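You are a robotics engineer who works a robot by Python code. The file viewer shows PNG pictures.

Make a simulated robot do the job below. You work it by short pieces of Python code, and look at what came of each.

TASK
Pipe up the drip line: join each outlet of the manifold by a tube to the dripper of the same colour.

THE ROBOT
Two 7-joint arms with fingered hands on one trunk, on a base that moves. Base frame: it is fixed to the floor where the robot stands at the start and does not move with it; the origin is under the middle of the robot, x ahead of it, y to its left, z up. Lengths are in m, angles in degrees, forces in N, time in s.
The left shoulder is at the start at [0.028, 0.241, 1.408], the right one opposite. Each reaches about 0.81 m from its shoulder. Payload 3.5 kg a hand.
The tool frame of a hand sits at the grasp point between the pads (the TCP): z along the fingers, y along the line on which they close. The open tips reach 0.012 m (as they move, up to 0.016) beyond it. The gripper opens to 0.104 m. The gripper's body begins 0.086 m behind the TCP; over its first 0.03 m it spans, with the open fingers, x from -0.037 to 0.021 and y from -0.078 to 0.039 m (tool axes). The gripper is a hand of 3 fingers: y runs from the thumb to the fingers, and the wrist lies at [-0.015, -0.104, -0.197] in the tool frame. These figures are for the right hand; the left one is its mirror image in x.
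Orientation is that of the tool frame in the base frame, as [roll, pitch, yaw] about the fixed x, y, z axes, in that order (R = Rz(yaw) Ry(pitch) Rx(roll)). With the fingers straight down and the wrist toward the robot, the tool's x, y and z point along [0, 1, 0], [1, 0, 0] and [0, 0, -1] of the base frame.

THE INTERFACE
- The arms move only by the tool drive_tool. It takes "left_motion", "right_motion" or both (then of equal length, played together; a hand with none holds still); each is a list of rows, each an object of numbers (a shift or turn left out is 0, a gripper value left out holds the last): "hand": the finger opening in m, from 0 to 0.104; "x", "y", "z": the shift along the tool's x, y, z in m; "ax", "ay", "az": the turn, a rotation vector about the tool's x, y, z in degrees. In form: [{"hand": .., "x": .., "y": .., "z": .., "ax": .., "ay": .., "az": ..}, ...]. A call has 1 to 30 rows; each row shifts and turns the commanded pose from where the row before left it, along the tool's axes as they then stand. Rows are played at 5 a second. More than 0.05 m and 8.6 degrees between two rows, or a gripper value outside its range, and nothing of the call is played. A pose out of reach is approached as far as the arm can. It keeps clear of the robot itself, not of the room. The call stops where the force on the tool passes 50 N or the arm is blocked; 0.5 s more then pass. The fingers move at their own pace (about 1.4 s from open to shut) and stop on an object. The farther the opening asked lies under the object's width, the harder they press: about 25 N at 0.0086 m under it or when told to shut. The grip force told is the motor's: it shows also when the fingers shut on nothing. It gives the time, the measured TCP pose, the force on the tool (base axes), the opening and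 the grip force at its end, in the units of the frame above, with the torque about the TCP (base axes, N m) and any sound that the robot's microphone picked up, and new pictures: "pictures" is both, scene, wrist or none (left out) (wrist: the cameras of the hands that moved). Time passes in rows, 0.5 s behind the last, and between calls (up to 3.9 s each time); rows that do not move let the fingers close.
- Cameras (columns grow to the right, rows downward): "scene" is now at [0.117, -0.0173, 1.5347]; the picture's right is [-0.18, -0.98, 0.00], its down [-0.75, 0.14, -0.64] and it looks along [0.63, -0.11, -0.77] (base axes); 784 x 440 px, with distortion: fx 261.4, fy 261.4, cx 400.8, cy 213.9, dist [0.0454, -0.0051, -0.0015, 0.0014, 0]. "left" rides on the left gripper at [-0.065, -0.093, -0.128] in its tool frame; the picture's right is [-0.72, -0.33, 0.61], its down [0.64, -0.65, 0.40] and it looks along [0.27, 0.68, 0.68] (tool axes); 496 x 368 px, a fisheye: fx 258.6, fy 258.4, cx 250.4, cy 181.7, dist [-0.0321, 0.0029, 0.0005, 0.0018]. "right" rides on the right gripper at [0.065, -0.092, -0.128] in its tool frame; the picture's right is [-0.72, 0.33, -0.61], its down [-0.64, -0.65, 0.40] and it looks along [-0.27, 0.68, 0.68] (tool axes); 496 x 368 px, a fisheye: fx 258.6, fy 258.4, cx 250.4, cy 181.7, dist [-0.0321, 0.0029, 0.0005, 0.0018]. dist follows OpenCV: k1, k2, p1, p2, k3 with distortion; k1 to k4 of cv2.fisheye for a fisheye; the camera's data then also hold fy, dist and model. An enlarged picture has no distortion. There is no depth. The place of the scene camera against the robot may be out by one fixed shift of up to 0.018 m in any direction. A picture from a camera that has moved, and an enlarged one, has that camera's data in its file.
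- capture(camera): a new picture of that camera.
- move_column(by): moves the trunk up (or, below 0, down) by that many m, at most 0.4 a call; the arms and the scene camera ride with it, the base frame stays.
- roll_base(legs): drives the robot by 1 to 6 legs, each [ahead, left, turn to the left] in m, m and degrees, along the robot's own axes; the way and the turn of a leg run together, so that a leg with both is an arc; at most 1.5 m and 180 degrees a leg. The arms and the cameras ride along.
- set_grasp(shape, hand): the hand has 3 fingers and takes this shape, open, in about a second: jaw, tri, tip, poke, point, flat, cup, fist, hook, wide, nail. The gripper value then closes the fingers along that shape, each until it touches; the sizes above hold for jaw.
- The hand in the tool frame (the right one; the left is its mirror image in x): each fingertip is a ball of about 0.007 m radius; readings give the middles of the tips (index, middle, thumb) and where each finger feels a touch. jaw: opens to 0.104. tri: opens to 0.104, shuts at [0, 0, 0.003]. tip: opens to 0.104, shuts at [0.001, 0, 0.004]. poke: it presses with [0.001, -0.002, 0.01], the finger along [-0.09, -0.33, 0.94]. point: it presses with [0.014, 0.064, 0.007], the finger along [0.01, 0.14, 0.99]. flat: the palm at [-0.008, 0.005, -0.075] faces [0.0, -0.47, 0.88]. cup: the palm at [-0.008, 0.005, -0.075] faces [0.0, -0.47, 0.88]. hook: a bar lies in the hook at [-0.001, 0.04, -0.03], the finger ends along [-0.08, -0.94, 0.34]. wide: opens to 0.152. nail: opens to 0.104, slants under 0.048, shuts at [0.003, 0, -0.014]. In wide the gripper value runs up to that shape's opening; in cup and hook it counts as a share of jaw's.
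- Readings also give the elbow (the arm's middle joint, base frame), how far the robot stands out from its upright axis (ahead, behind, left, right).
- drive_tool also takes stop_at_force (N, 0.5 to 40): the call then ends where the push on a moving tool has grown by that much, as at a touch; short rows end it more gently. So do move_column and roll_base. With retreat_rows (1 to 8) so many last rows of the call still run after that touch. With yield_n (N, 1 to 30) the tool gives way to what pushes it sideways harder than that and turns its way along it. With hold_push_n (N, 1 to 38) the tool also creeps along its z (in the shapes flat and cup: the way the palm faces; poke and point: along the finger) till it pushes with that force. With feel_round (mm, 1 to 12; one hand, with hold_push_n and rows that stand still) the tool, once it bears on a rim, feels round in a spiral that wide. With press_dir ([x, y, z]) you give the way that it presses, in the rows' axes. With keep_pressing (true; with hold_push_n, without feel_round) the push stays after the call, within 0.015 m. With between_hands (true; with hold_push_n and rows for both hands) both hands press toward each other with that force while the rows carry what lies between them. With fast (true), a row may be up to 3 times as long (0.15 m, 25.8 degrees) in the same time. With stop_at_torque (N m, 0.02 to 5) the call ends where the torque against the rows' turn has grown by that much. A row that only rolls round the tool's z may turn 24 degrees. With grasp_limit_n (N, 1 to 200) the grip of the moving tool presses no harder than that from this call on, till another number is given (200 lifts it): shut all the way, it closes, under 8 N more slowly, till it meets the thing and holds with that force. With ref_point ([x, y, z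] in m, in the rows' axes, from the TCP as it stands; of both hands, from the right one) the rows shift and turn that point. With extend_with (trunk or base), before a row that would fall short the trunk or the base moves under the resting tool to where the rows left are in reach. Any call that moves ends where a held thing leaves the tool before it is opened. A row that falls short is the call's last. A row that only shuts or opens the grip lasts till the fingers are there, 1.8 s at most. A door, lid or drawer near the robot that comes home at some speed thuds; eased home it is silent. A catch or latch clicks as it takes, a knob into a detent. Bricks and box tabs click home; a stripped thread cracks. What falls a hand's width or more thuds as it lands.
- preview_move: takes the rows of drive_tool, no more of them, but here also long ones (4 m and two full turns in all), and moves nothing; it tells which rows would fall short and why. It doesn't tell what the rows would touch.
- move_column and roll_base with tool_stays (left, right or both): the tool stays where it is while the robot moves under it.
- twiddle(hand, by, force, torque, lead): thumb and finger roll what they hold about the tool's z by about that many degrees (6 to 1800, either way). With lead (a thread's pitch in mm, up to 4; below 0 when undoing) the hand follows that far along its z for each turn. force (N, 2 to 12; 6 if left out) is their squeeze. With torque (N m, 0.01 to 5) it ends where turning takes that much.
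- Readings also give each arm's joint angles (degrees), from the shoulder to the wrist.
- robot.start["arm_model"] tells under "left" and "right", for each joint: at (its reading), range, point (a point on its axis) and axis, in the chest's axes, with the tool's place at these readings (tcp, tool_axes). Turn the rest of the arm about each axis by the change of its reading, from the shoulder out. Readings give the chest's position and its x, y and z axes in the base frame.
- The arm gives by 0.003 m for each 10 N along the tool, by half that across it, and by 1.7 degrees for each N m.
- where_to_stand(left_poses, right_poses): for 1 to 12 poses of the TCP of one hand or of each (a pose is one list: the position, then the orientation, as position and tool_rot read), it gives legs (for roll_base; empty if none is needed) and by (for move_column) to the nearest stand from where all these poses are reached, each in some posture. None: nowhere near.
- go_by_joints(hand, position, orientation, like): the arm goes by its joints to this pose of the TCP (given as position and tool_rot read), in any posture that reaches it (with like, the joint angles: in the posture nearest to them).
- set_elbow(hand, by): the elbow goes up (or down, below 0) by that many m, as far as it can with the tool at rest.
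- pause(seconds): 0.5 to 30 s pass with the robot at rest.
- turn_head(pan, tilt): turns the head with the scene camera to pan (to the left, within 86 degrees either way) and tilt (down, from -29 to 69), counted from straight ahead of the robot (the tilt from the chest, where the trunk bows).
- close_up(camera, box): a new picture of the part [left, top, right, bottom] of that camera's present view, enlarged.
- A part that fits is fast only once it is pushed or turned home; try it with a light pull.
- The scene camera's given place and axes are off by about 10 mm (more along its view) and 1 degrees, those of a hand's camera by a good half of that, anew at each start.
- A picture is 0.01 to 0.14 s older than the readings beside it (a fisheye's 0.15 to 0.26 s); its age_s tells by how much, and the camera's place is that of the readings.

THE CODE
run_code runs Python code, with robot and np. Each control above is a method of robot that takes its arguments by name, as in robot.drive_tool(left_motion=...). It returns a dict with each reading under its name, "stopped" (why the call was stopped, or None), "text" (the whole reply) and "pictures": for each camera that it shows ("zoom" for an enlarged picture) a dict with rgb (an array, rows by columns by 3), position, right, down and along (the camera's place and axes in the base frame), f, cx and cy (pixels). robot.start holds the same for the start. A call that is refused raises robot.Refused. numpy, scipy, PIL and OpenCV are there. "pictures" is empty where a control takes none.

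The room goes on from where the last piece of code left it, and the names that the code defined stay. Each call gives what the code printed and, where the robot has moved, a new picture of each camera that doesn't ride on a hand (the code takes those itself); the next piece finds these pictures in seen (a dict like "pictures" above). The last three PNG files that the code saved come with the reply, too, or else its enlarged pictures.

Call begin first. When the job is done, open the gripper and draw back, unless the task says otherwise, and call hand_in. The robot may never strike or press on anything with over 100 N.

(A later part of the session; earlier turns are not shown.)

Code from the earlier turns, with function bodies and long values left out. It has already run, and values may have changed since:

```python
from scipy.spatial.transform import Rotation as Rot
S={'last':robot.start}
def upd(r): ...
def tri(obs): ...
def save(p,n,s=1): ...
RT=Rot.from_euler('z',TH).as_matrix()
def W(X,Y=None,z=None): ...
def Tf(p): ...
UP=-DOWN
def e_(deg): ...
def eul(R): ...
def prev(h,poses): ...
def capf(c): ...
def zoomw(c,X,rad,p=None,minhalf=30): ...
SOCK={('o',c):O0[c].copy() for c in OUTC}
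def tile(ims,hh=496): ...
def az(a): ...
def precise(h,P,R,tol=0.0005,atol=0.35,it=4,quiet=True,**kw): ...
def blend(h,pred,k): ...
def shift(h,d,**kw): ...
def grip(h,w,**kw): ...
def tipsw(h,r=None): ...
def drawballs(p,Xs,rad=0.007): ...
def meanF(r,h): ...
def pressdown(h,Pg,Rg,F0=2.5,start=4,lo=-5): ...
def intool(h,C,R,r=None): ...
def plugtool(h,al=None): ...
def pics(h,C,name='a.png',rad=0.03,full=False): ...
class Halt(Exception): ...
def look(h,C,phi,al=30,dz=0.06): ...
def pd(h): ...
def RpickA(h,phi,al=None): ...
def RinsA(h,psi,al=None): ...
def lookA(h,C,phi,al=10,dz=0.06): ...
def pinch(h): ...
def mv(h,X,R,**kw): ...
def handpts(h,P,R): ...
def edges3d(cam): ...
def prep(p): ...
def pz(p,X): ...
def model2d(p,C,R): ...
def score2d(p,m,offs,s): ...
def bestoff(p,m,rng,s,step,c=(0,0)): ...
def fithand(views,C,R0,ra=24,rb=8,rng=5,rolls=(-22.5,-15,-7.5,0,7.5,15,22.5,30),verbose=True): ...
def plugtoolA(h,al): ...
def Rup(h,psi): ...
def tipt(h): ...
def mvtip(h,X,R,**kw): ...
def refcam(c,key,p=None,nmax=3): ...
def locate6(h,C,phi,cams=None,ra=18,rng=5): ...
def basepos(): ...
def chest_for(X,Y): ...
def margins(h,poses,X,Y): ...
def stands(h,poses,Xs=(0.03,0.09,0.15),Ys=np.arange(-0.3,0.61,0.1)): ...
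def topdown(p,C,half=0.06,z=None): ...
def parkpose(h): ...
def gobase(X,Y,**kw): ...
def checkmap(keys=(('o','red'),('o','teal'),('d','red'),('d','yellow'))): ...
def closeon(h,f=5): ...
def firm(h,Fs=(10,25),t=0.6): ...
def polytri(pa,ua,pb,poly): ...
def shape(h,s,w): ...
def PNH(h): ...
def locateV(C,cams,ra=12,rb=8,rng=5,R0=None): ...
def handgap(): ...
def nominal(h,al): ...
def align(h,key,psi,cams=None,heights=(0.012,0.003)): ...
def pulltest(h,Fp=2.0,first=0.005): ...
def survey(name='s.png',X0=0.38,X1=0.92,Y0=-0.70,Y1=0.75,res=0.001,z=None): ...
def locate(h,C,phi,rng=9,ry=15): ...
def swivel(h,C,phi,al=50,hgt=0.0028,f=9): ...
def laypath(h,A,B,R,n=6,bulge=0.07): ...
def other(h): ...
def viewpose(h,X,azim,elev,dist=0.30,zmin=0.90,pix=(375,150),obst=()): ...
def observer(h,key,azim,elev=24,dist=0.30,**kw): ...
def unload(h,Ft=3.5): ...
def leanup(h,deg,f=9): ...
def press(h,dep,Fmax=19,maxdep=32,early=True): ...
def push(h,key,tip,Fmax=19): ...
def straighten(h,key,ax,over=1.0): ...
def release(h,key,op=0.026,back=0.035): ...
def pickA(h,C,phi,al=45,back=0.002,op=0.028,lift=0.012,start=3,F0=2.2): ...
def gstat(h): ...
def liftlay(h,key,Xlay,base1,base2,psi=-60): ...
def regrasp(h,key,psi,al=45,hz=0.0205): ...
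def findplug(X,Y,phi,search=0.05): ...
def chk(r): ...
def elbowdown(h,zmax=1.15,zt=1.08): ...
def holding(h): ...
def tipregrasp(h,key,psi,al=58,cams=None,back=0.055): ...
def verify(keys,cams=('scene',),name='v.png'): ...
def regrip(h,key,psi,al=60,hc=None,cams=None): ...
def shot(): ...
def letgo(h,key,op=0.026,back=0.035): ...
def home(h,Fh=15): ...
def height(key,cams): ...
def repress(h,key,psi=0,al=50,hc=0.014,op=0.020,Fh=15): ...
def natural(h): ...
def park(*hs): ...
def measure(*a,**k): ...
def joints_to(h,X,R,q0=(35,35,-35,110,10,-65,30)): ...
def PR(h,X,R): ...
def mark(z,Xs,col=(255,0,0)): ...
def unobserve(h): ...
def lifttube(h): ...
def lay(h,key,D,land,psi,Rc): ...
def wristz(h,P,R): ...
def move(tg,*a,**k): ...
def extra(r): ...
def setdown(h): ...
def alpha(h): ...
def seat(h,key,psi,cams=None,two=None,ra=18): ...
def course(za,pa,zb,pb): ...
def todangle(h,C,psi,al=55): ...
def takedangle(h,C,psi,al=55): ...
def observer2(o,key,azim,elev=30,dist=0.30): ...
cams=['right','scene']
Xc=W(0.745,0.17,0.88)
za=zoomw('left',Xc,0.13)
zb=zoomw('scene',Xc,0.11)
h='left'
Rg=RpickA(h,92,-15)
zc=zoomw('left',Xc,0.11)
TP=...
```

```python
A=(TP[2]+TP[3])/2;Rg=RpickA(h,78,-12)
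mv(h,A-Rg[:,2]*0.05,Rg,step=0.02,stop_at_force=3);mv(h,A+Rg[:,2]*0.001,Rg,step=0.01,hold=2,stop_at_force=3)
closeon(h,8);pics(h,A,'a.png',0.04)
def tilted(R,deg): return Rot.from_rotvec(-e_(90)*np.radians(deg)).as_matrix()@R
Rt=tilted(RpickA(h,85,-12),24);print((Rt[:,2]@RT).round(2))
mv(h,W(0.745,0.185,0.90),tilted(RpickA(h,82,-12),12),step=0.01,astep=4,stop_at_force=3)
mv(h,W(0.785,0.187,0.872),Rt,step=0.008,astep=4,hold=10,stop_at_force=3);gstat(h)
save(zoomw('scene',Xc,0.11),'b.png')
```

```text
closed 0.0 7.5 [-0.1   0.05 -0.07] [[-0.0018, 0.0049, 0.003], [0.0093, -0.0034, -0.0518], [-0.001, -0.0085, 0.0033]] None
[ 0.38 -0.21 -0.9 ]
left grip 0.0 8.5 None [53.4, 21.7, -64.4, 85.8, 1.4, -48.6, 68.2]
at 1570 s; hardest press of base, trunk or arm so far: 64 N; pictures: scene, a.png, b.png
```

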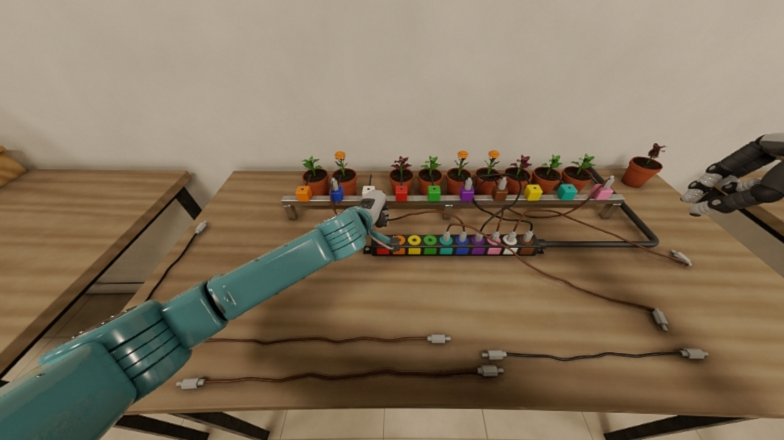

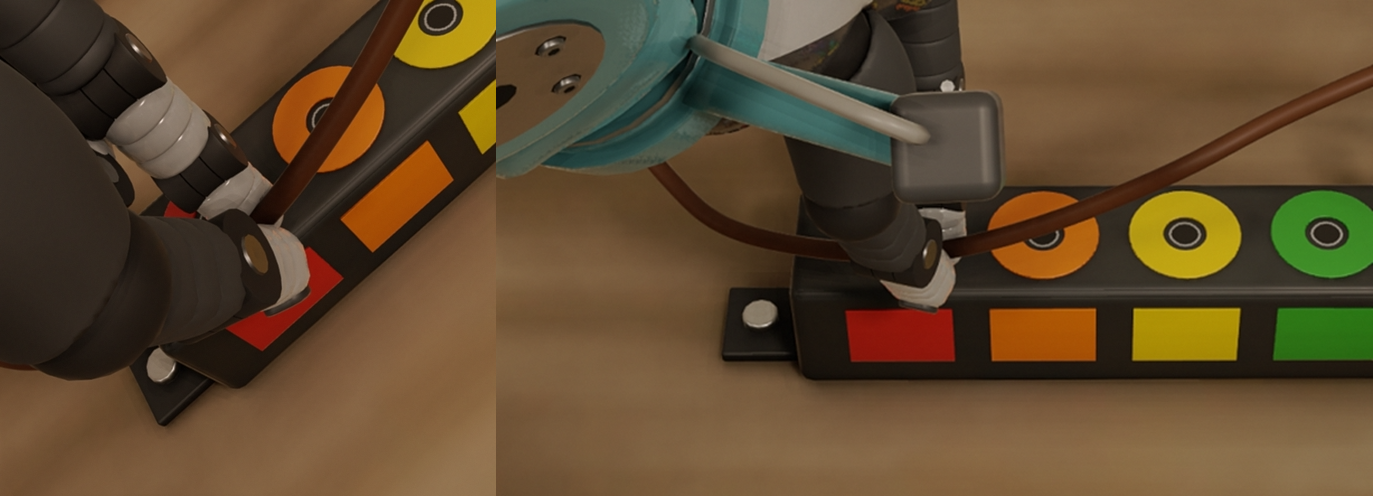

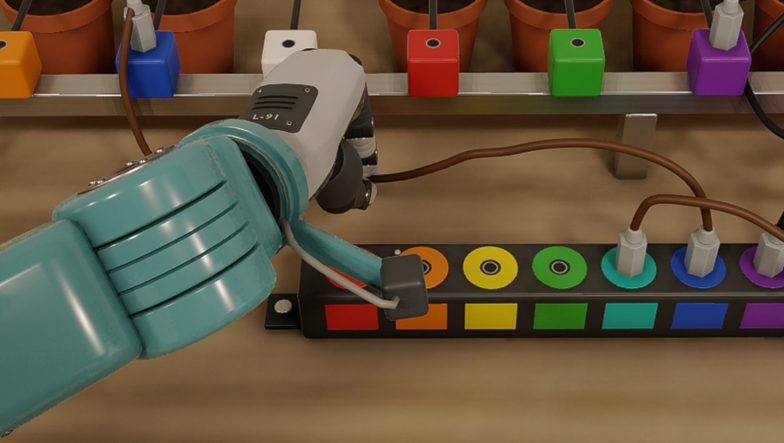

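```python
mv(h,W(0.788,0.187,0.864),tilted(RpickA(h,85,-12),18),step=0.004,astep=3,hold=2,stop_at_force=2.5)
upd(robot.pause(seconds=8))
upd(robot.drive_tool(left_motion=[{'hand':0.016}],grasp_limit_n=8))
chk(shift(h,-S['cmd'][h][1][:,2]*0.04,step=0.01,quiet=True,stop_at_force=3));chk(shift(h,RT@np.array([-0.05,0.03,0.10]),quiet=True,stop_at_force=3))
park('left')
zb=zoomw('scene',Xc,0.11);save(zb,'b.png')
```

```text
reposed left [-6.4, 70.0, 34.2, 126.9, 72.5, -75.0, 54.3] None
at 1593 s; hardest press of base, trunk or arm so far: 64 N; pictures: scene, b.png
```

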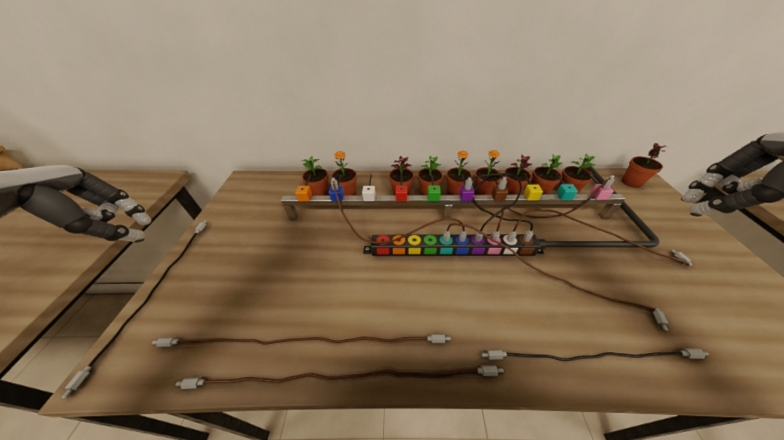

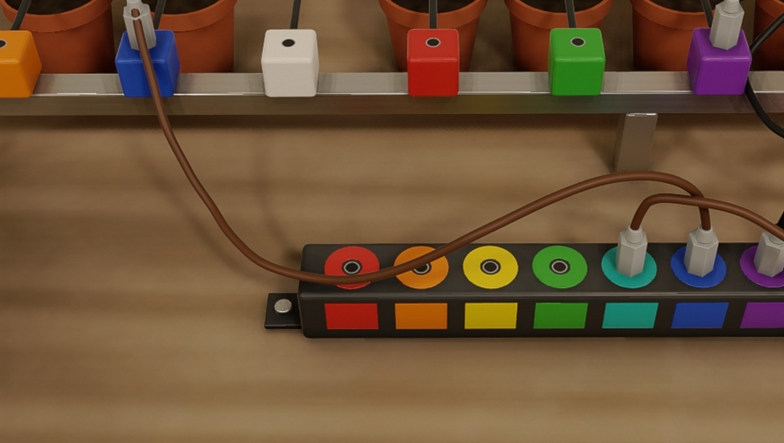

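```python
gobase(0.14,-0.1)
A=TP[6];Rg=RpickA(h,108,-10);shape(h,'tip',0.026)
joints_to(h,A-Rg[:,2]*0.10,Rg)
mv(h,A-Rg[:,2]*0.035,Rg,step=0.015,hold=2,stop_at_force=3)
za=zoomw(h,A,0.06);zb=zoomw('scene',A,0.06)
save(tile([mark(za,TP),mark(zb,TP)],420),'a.png');gstat(h)
print(prev(h,[PR(h,A,Rg),PR(h,W(0.79,0.01,0.94),tilted(RpickA(h,55,-10),15))]))
```

```text
base (array([ 0.1382, -0.103 ]), 0.09999999999999964) None []
by joints [84.8, 43.4, -68.2, 108.4, 50.6, -88.8, 79.4] elbow z 1.1691
left grip 0.0243 0.1 None [79.1, 42.5, -72.7, 107.1, 43.8, -82.6, 82.6]
every row is in reach
left fingertips at the last pose, as now bent (base frame): [[0.831, -0.31, 0.944], [0.813, -0.279, 0.988], [0.802, -0.283, 0.936]]
at 1604 s; hardest press of base, trunk or arm so far: 64 N; pictures: scene, a.png
```

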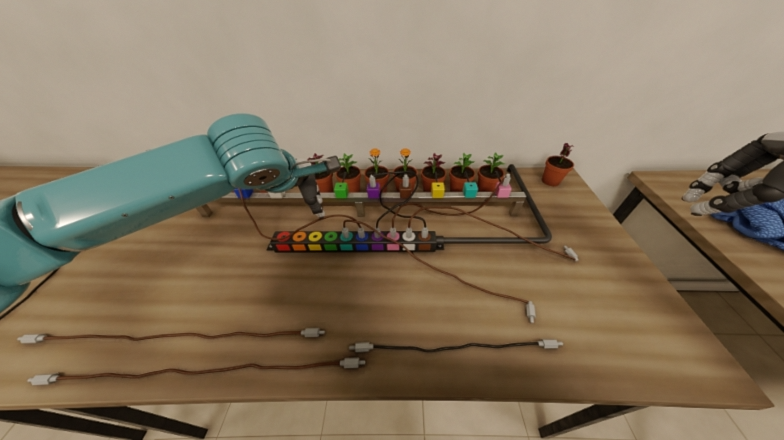

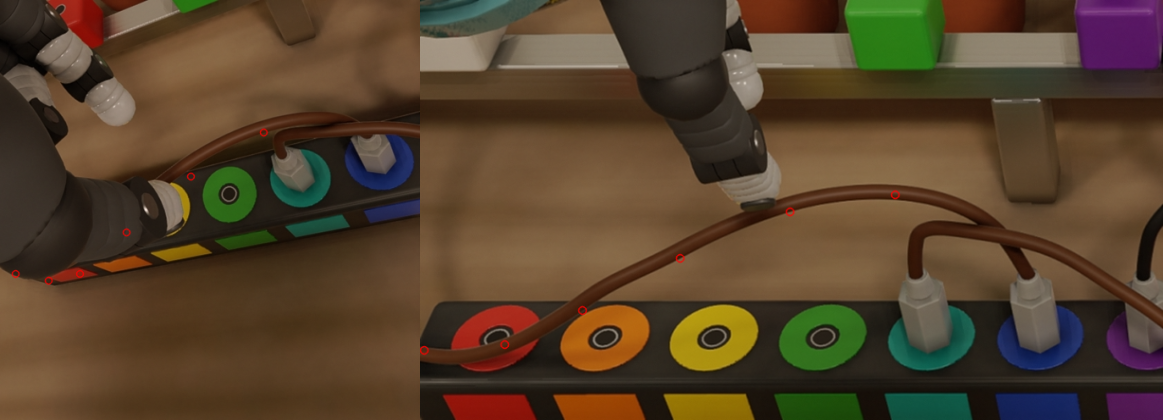

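```python
sa,sb=496/420,443/420
A,e=polytri(zb,(365*sb,200*sb),za,np.array([(165,180),(190,157),(220,136),(260,122),(300,118)])*sa);print(Tf(A),e)
mv(h,A+Rg[:,2]*0.001,Rg,step=0.01,hold=2,stop_at_force=3);closeon(h,8)
mv(h,W(0.765,0.052,0.95),tilted(RpickA(h,75,-10),10),step=0.008,astep=4,stop_at_force=2.5)
mv(h,W(0.80,0.005,0.935),tilted(RpickA(h,45,-10),15),step=0.006,astep=4,hold=5,stop_at_force=2.5);gstat(h);print(meanF(S['last'],h))
save(zoomw('scene',W(0.77,0.1,0.9),0.13),'b.png',1.3);save(capf('left'),'a.png',1.3)
```

```text
[0.7102 0.0714 0.9451] [np.float64(4.577018669520398e-05), np.float64(4.577018669515639e-05)]
closed 0.0 8.3 [ 0.   -0.07  0.1 ] [[-0.001, 0.0058, 0.0049], [0.0093, -0.0038, -0.0503], [0.0, -0.0077, 0.0041]] None
left grip 0.0 8.3 None [80.3, 27.8, -77.2, 64.9, 85.4, -41.2, -15.6]
[-0.26  0.27 -0.07]
at 1614 s; hardest press of base, trunk or arm so far: 64 N; pictures: scene, b.png, a.png
```

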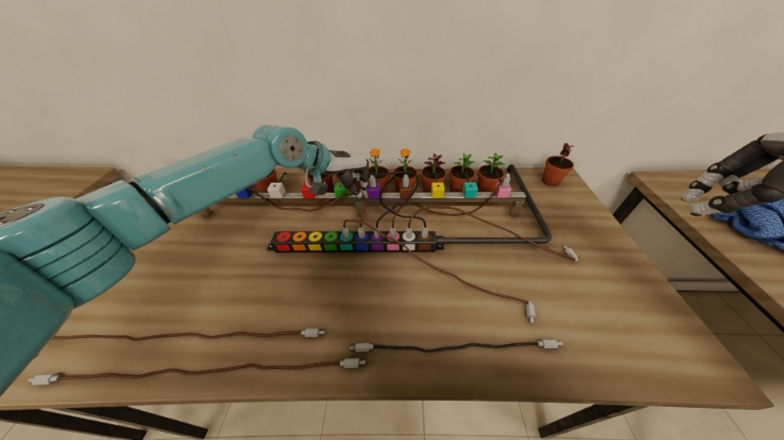

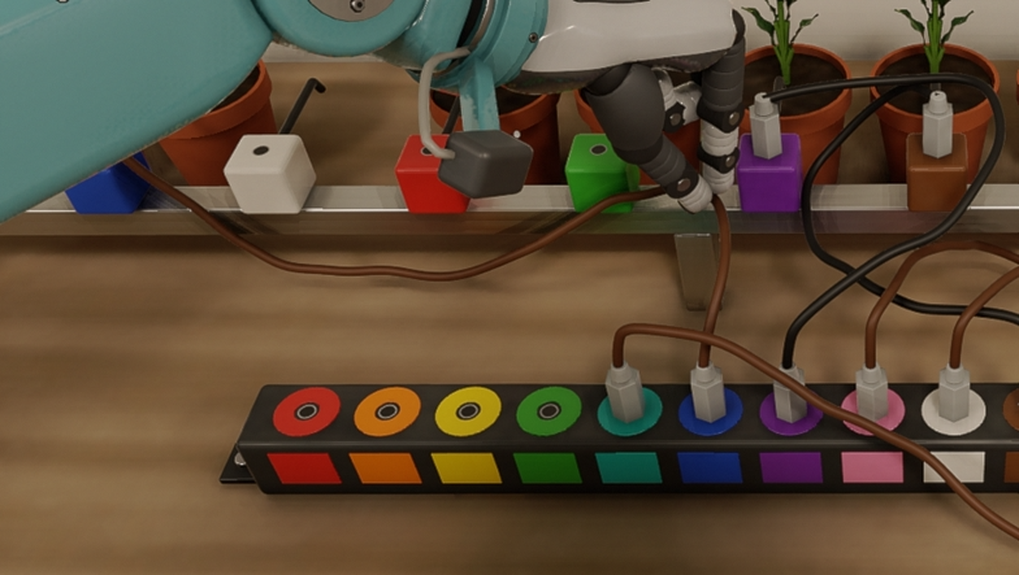

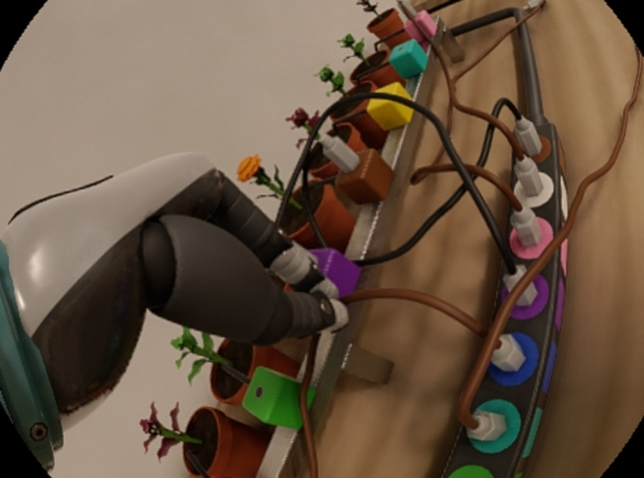

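```python
mv(h,W(0.783,0.010,0.895),tilted(RpickA(h,50,-15),15),step=0.005,astep=4,hold=10,stop_at_force=2.5);print(meanF(S['last'],h))
save(capf('left'),'a.png',1.3)
upd(robot.drive_tool(left_motion=[{'hand':0.016}],grasp_limit_n=8))
chk(shift(h,-S['cmd'][h][1][:,2]*0.03+UP*0.03,step=0.01,quiet=True,stop_at_force=3));chk(shift(h,RT@np.array([-0.04,0.03,0.10]),quiet=True,stop_at_force=3))
mv(h,W(0.62,0.22,1.10),RpickA(h,90,-30));park('left')
zb=zoomw('scene',W(0.77,0.1,0.9),0.13);save(zb,'b.png',1.3)
```

```text
[0.39 0.03 0.14]
reposed left [-5.1, 69.9, 32.7, 127.7, 71.8, -75.4, 55.5] None
at 1633 s; hardest press of base, trunk or arm so far: 64 N; pictures: scene, a.png, b.png
```

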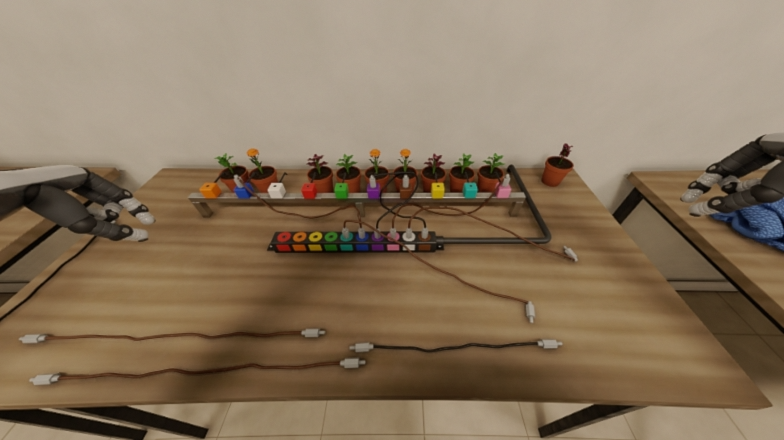

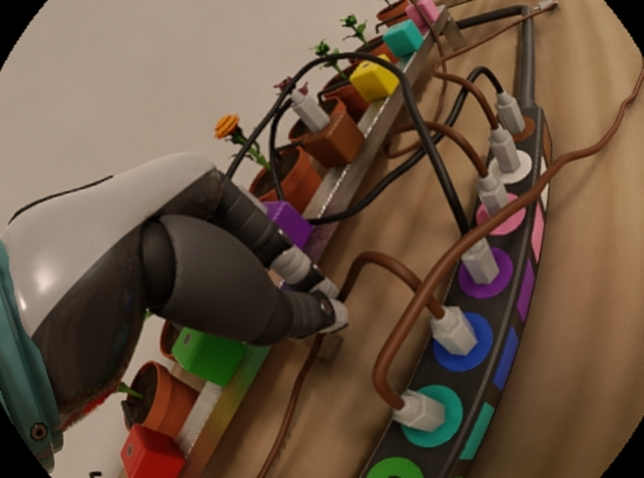

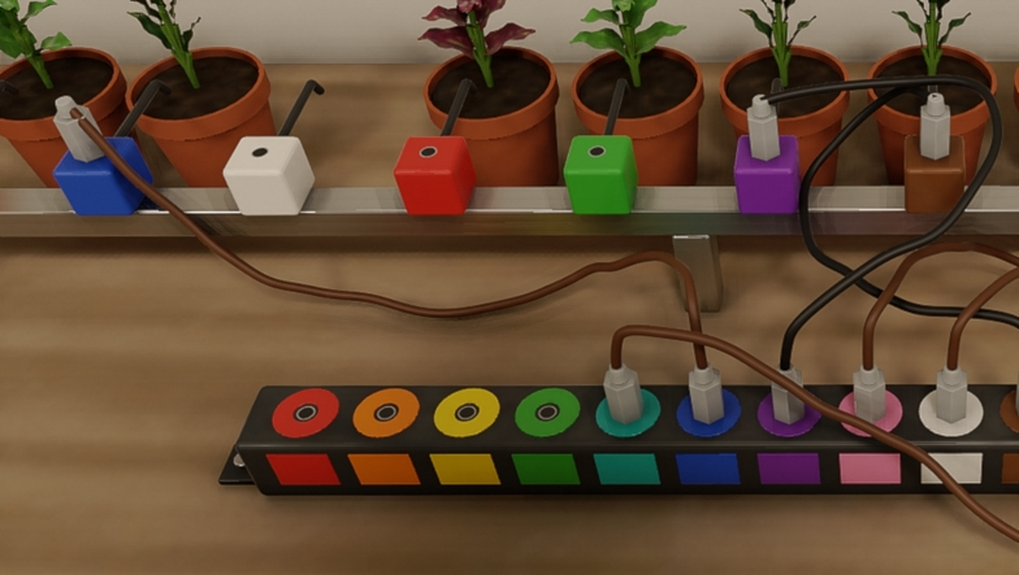

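```python
gobase(0.14,-0.33);h='right';shape(h,'tip',0.024)
Rg=RpickA(h,-118,-12)
joints_to(h,W(0.71,-0.45,0.97),Rg)
Xc=W(0.73,-0.42,0.84);za=zoomw(h,Xc,0.09);zb=zoomw('scene',Xc,0.07)
save(za,'a.png',1.5);save(zb,'b.png',1.5);print(Tf(za['position']),Tf(zb['position']))
```

```text
base (array([ 0.1417, -0.3262]), -0.20000000000000018) None []
by joints [60.7, 22.0, -51.0, 102.1, 20.9, -100.4, 80.2] elbow z 1.0518
[ 0.6481 -0.3822  1.1089] [ 0.3095 -0.3152  1.3483]
at 1639 s; hardest press of base, trunk or arm so far: 64 N; pictures: scene, a.png, b.png
```

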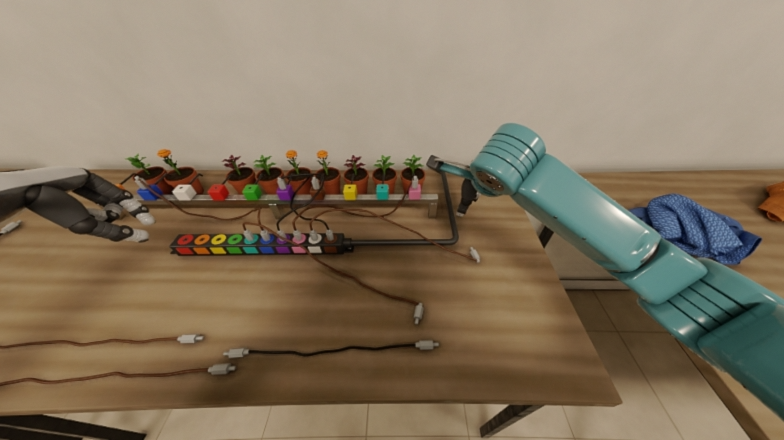

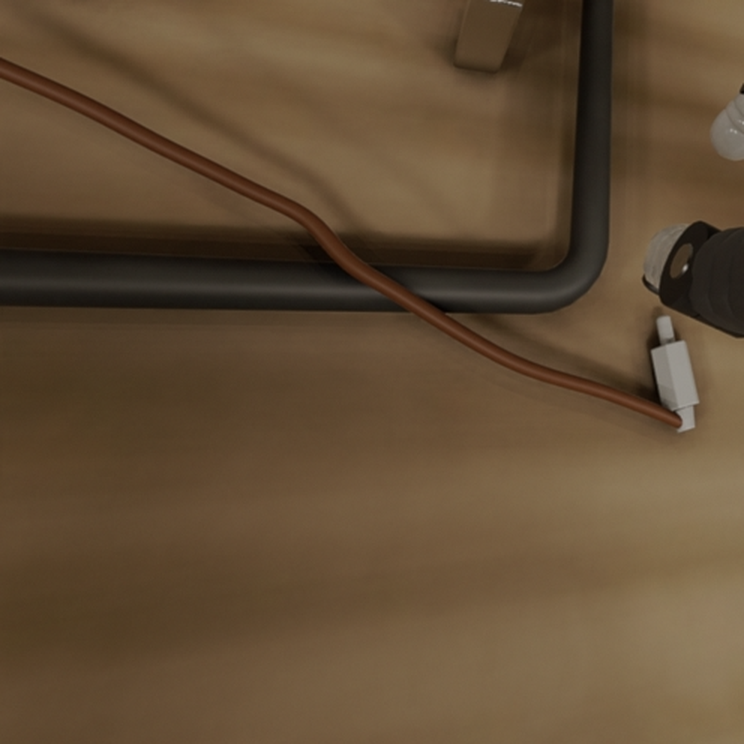

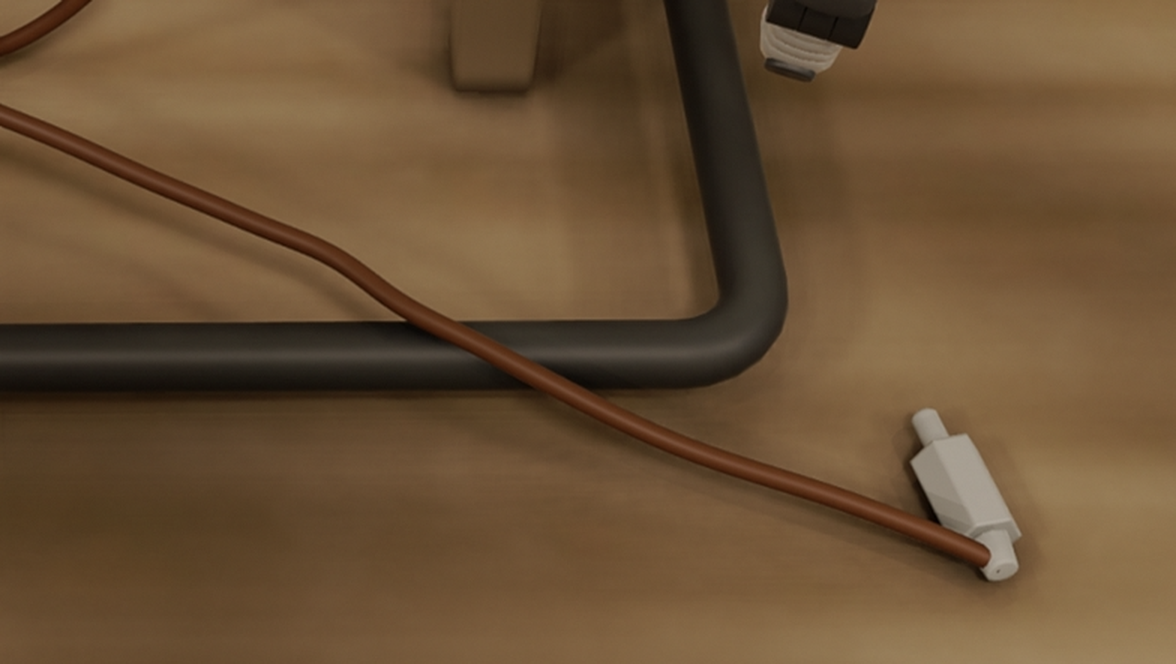

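```python
TP=course(zb,np.array([(985,557),(850,503),(700,453),(600,410),(500,357),(410,310),(320,250),(160,183)])/1.5,za,np.array([(682,424),(640,405),(590,387),(520,365),(470,338),(410,302),(350,263),(305,216),(250,188),(150,138),(70,98)])/1.5)
```

```text
[ 0.676 -0.5    0.827] s=0.000
[ 0.686 -0.472  0.835] s=0.031
[ 0.695 -0.439  0.841] s=0.065
[ 0.704 -0.418  0.846] s=0.089
[ 0.714 -0.397  0.852] s=0.113
[ 0.724 -0.378  0.856] s=0.135
[ 0.74  -0.359  0.858] s=0.160
[ 0.755 -0.323  0.866] s=0.199
at 1639 s; hardest press of base, trunk or arm so far: 64 N; pictures: none, as the robot has not moved
```

```python
A=(TP[3]+TP[4])/2;R0=RpickA(h,-114,-12)
Rg=Rot.from_rotvec(R0[:,0]*np.radians(-30)).as_matrix()@R0;print((Rg.T@RT).round(2),wristz(h,*PR(h,A,Rg)))
assert Rg[2,1]>0.3
shape(h,'tip',0.018)
mv(h,A-Rg[:,2]*0.035+UP*0.01,Rg,step=0.015,hold=2,stop_at_force=3)
za=zoomw(h,A,0.05);zb=zoomw('scene',A,0.05)
save(tile([mark(za,[A,*TP]),mark(zb,[A,*TP])],420),'a.png');gstat(h)
mv(h,A+Rg[:,2]*0.0005,Rg,step=0.006,hold=2,stop_at_force=2.5)
r=closeon(h,8)
mv(h,W(0.70,-0.385,0.93),RpickA(h,-112,-5),step=0.012,astep=5,hold=2,stop_at_force=3);gstat(h)
save(zoomw('scene',W(0.70,-0.37,0.9),0.15),'b.png')
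```

```text
[[ 0.4   0.89  0.21]
 [ 0.75 -0.45  0.49]
 [ 0.53 -0.04 -0.85]] 0.9647000328592502
right grip 0.0177 0.1 None [50.1, 16.8, -75.2, 100.8, -22.0, -96.0, 99.4]
closed 0.0051 5.2 [-0.02 -0.43  3.14] [[0.0002, 0.0152, 0.0043], [-0.0092, -0.0031, -0.0545], [0.0001, -0.0036, 0.0016]] [[-0.0026, 0.0139, 0.0102], None, [0.0022, 0.001, 0.0084]]
right grip 0.0064 3.2 None [61.7, 11.3, -58.5, 92.2, 16.6, -100.2, 77.2]
at 1653 s; hardest press of base, trunk or arm so far: 64 N; pictures: scene, a.png, b.png
```

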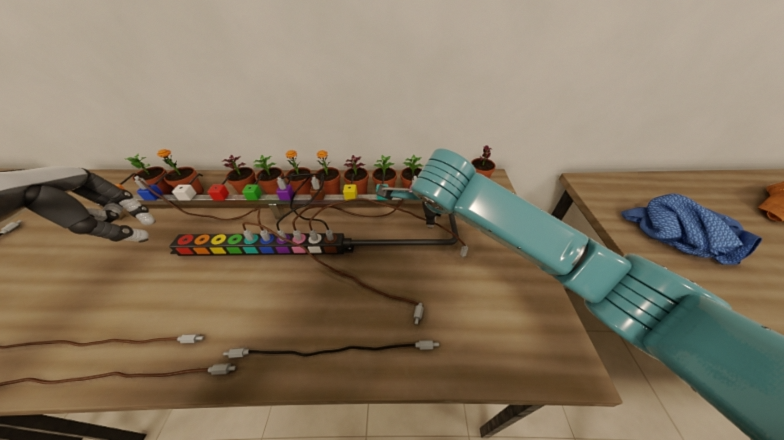

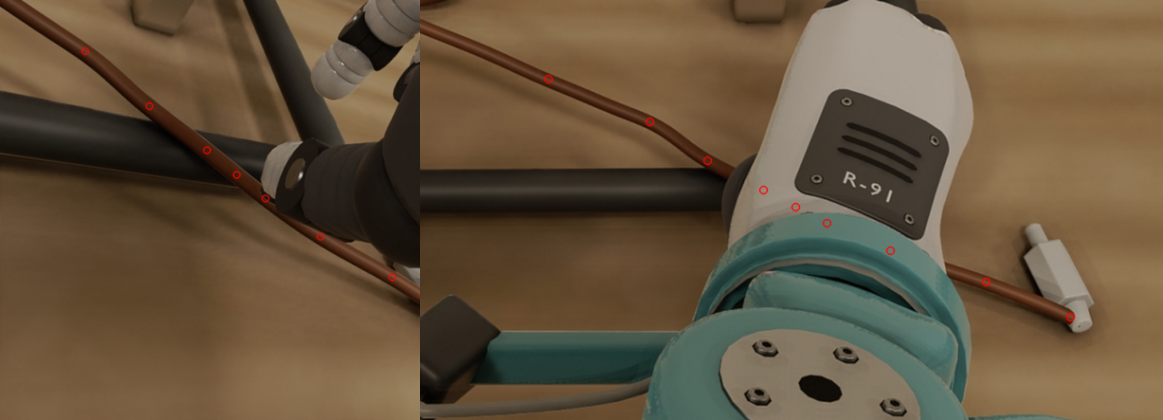

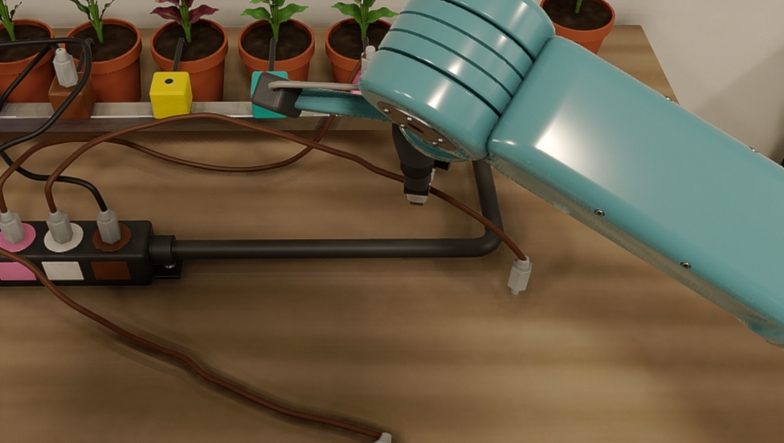

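```python
r=firm(h,(8,),t=1.0);print(r['right_fingertips'])
save(zoomw(h,pinch(h),0.04),'a.png')
```

```text
firm 8 0.0064 4.1 None
[[0.001, 0.0141, 0.0036], [-0.0092, -0.0031, -0.0545], [0.0001, -0.0036, 0.0016]]
at 1654 s; hardest press of base, trunk or arm so far: 64 N; pictures: scene, a.png
```

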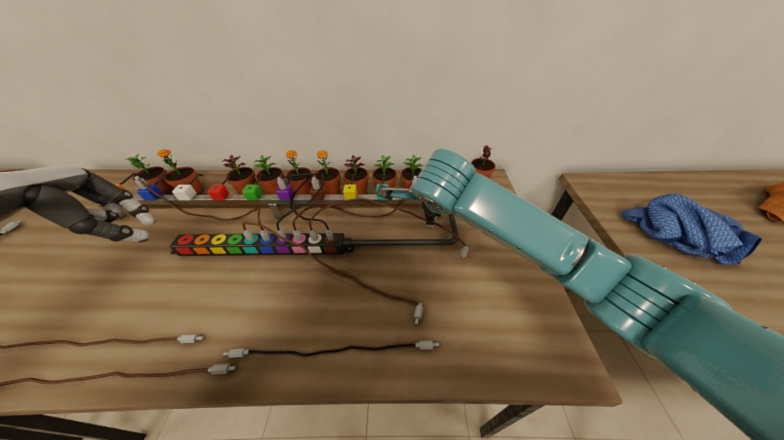

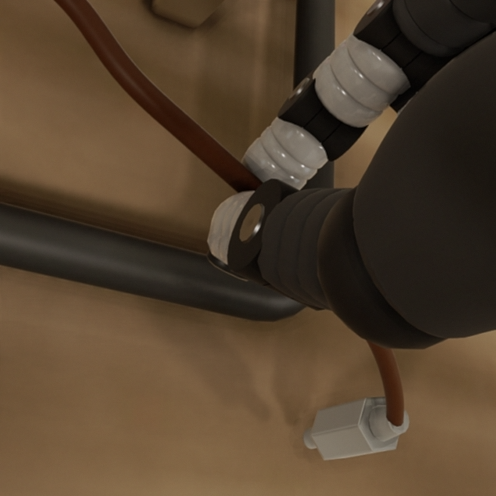

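```python
r=firm(h,(15,),t=0.6);print(r['right_fingertips'])
mv(h,W(0.67,-0.32,1.04),RpickA(h,-90,10),step=0.014,astep=5,stop_at_force=3)
gobase(0.14,-0.17,tool_stays=h)
mv(h,W(0.68,-0.20,1.16),RpickA(h,-50,22),step=0.014,astep=5,hold=3,stop_at_force=3);gstat(h)
save(zoomw('scene',W(0.72,-0.15,1.0),0.17),'a.png',1.3)
gobase(0.14,-0.07,tool_stays=h)
mv(h,W(0.70,-0.05,1.18),RpickA(h,-10,26),step=0.014,astep=5,hold=3,stop_at_force=3);gstat(h)
save(zoomw('scene',W(0.72,-0.05,1.0),0.17),'b.png',1.3)
```

```text
firm 15 0.0036 6.8 None
[[-0.0008, 0.0139, 0.0038], [-0.0092, -0.0016, -0.0592], [0.0001, -0.0036, 0.0016]]
base (array([ 0.1374, -0.172 ]), 0.2999999999999998) None []
right grip 0.0036 6.5 None [104.3, 16.4, -71.3, 95.6, 60.5, -91.3, 27.2]
base (array([ 0.1385, -0.0738]), -0.20000000000000018) None []
right grip 0.0036 6.4 None [100.7, 14.4, -64.1, 84.2, 76.1, -74.9, -19.9]
at 1684 s; hardest press of base, trunk or arm so far: 64 N; pictures: scene, a.png, b.png
```

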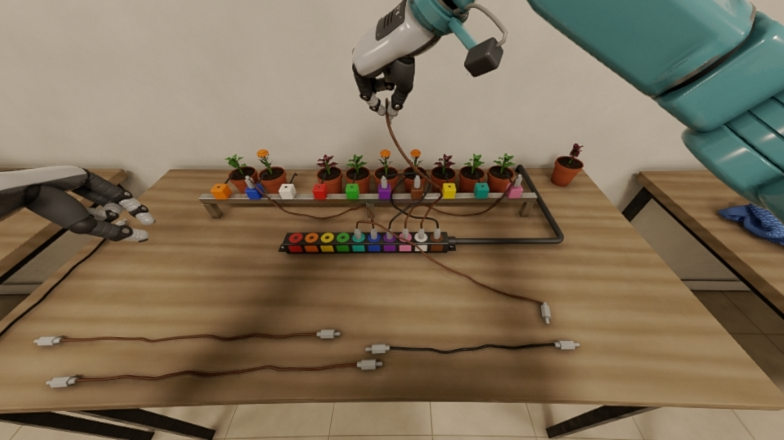

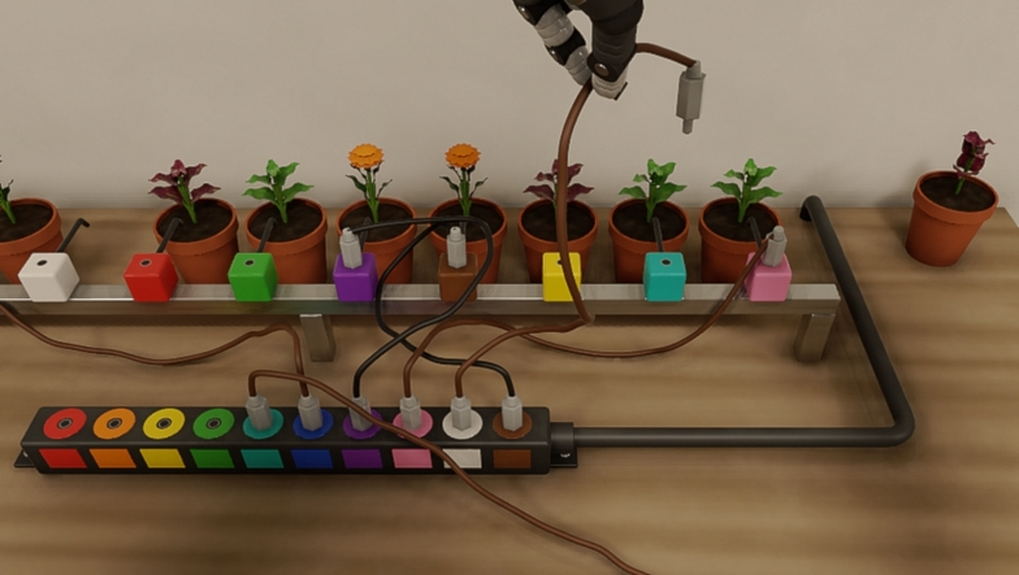

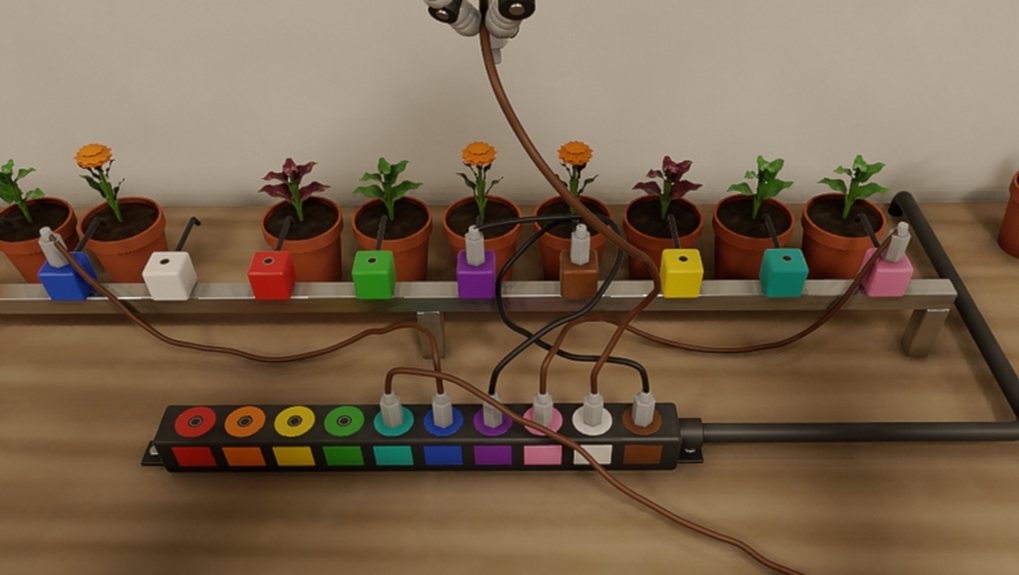

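```python
gobase(0.15,0.055,tool_stays=h);gstat(h)
mv(h,W(0.71,0.095,1.10),RpickA(h,35,28),step=0.014,astep=5,hold=6,stop_at_force=3);gstat(h)
Xg=pinch(h)+RT@np.array([0.068,0.064,-0.054])
zb=zoomw('scene',Xg,0.10);zc=zoomw('left',Xg,0.10);save(tile([mark(zb,[Xg]),mark(zc,[Xg])],443),'a.png')
save(zoomw('scene',W(0.74,0.05,1.0),0.17),'b.png',1.3)
```

```text
base (array([0.1539, 0.0514]), 0.0) None []
right grip 0.0036 6.0 None [96.2, 35.1, -58.4, 97.3, 84.3, -77.8, -27.5]
right grip 0.0034 7.0 None [88.3, 10.6, -57.9, 67.7, 98.4, -79.2, -80.6]
at 1696 s; hardest press of base, trunk or arm so far: 64 N; pictures: scene, a.png, b.png
```

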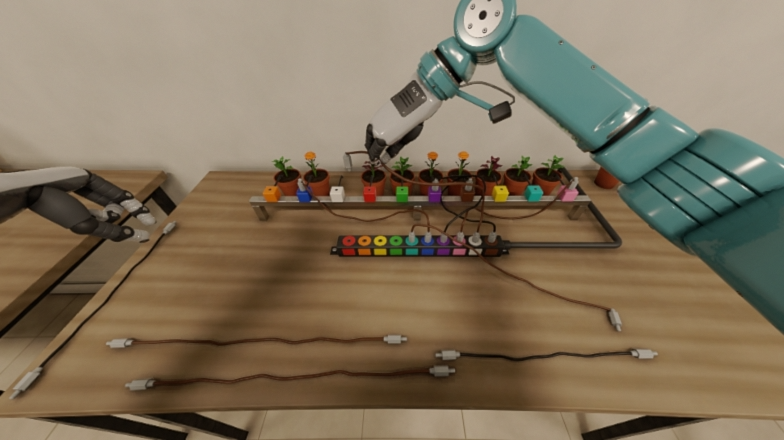

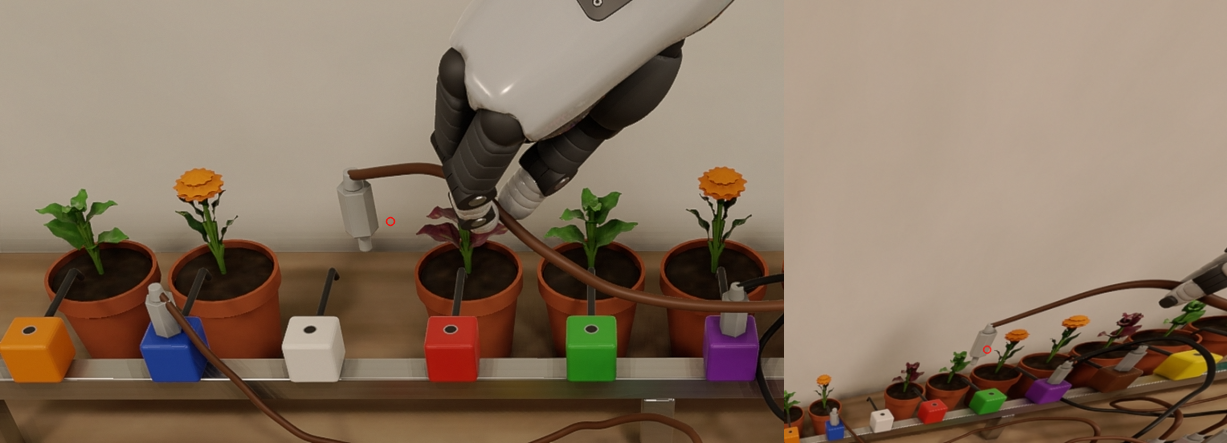

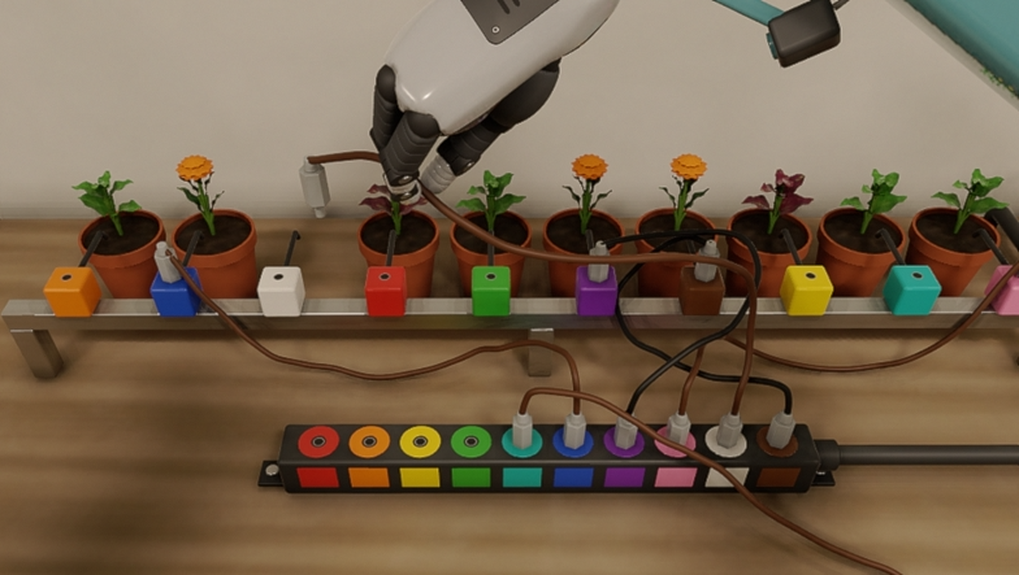

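```python
C,e=tri([(zb,(358,210)),(zc,((983-784)*496/443,343*496/443))]);print(Tf(C),e)
h='left';C,Rp=todangle(h,C,-60)
```

```text
[0.7701 0.1724 1.058 ] [np.float64(0.001049660707293129), np.float64(0.0010496607072927927)]
handfit [-0.7 -0.8 -7.9] scores [57. 93.] alts [(150, [-1.0, -1.0, -8.0]), (150, [-1.0, -1.0, -8.0]), (150, [-1.0, -1.0, 54.0])] ray miss mm [0.4 0.4]
plug [0.7709 0.1725 1.0583] tilt [ 0.7 -0.8] vertex azimuth 37.9
by joints [62.7, 57.7, -40.8, 120.2, 50.1, -78.3, 91.0] elbow z 1.1276
left grip 0.031 0.1 None [68.8, 39.5, -49.3, 109.4, 38.8, -82.5, 93.7]
handfit [-0.5  0.3 -9.2] scores [65. 32. 83.] alts [(181, [-0.0, 0.0, -9.0]), (181, [-0.0, 0.0, -9.0]), (181, [-0.0, 0.0, 51.0])] ray miss mm [0.9 0.7 0.5]
plug [0.7693 0.1738 1.0583] tilt [0.5 0.3] vertex azimuth 39.2
handfit [ 0.   0.4 -9.1] scores [65. 32. 83.] alts [(179, [-0.0, 0.0, 51.0]), (179, [0.0, 0.0, -9.0]), (179, [0.0, 0.0, -9.0])] ray miss mm [0.8 0.5 0.7]
plug [0.7684 0.1732 1.0587] tilt [-0.   0.4] vertex azimuth 39.1
at 1705 s; hardest press of base, trunk or arm so far: 64 N; pictures: scene, a.png, b.png
```

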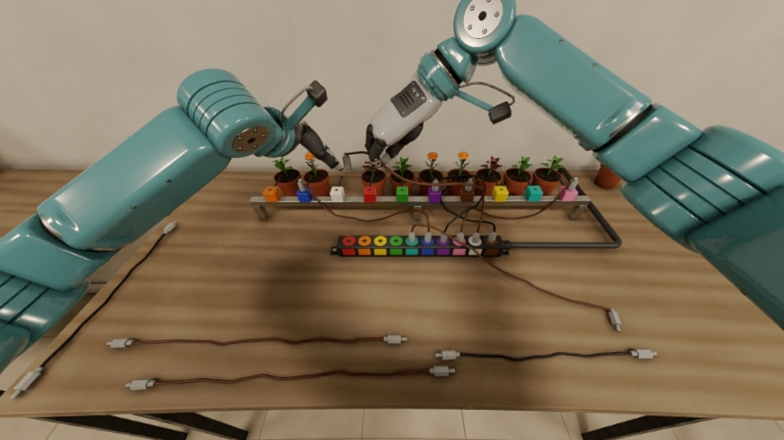

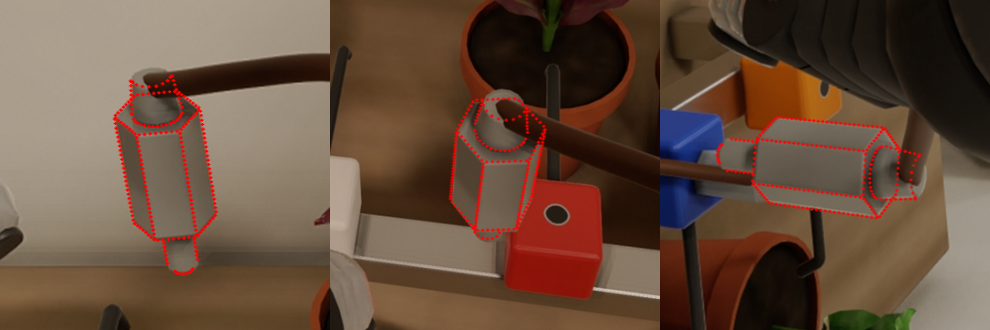

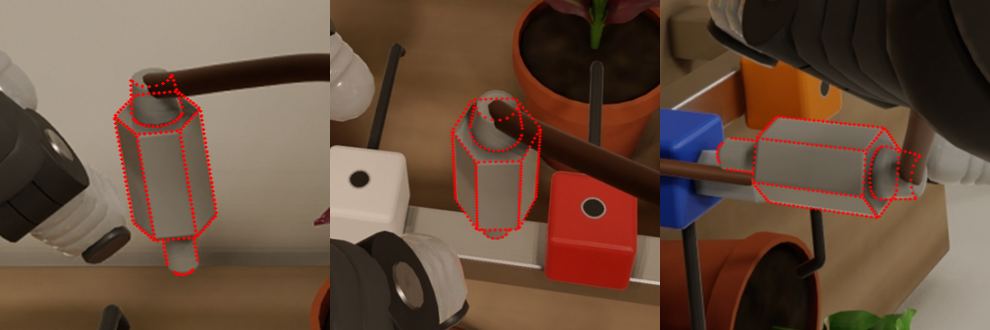

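```python
takedangle(h,C,-78)
mv('right',W(0.62,-0.07,1.17),RpickA('right',-20,20));gstat('right')
key=('d','white');psi=-50
mvtip(h,SOCK[key]+RT@np.array([-0.025,-0.01,0.055]),Rup(h,psi),step=0.012,astep=4,stop_at_force=3)
save(zoomw('scene',W(0.76,0.08,0.95),0.17),'c.png',1.3)
observer2('right',key,-102)
measure(h,None,cams,ra=8,rolls=(-15,0,15),name='b.png')
```

```text
closed 0.0122 6.0 [0.01 0.24 0.02] [[0.0002, 0.0144, 0.004], [0.0079, -0.0047, -0.0527], [-0.0003, -0.0113, 0.0024]] [[-0.0001, 0.0096, 0.0042], None, [-0.0017, -0.005, 0.0033]]
  firm 25 0.0104 25.1 [[0.0, 0.0082, 0.0028], None, [-0.0009, -0.0052, 0.0033]]
right grip 0.0304 0.1 None [96.0, 43.8, -57.0, 116.6, 84.6, -82.2, -4.0]
view [0.758 0.136 1.073] margin 41
by joints [96.6, 40.6, -85.3, 103.0, -51.0, 40.0, 5.7] elbow z 1.2068
observer joints [86.9, 17.7, -81.3, 65.5, -48.4, 48.7, -13.2]
[ 3.5 -2.6  4. ] scores [47. 29.]  in tool [3.1 0.2 5. ] alpha 50.7 tilt deg [-2.7  2.9]
at 1730 s; hardest press of base, trunk or arm so far: 64 N; pictures: scene, c.png, b.png
```

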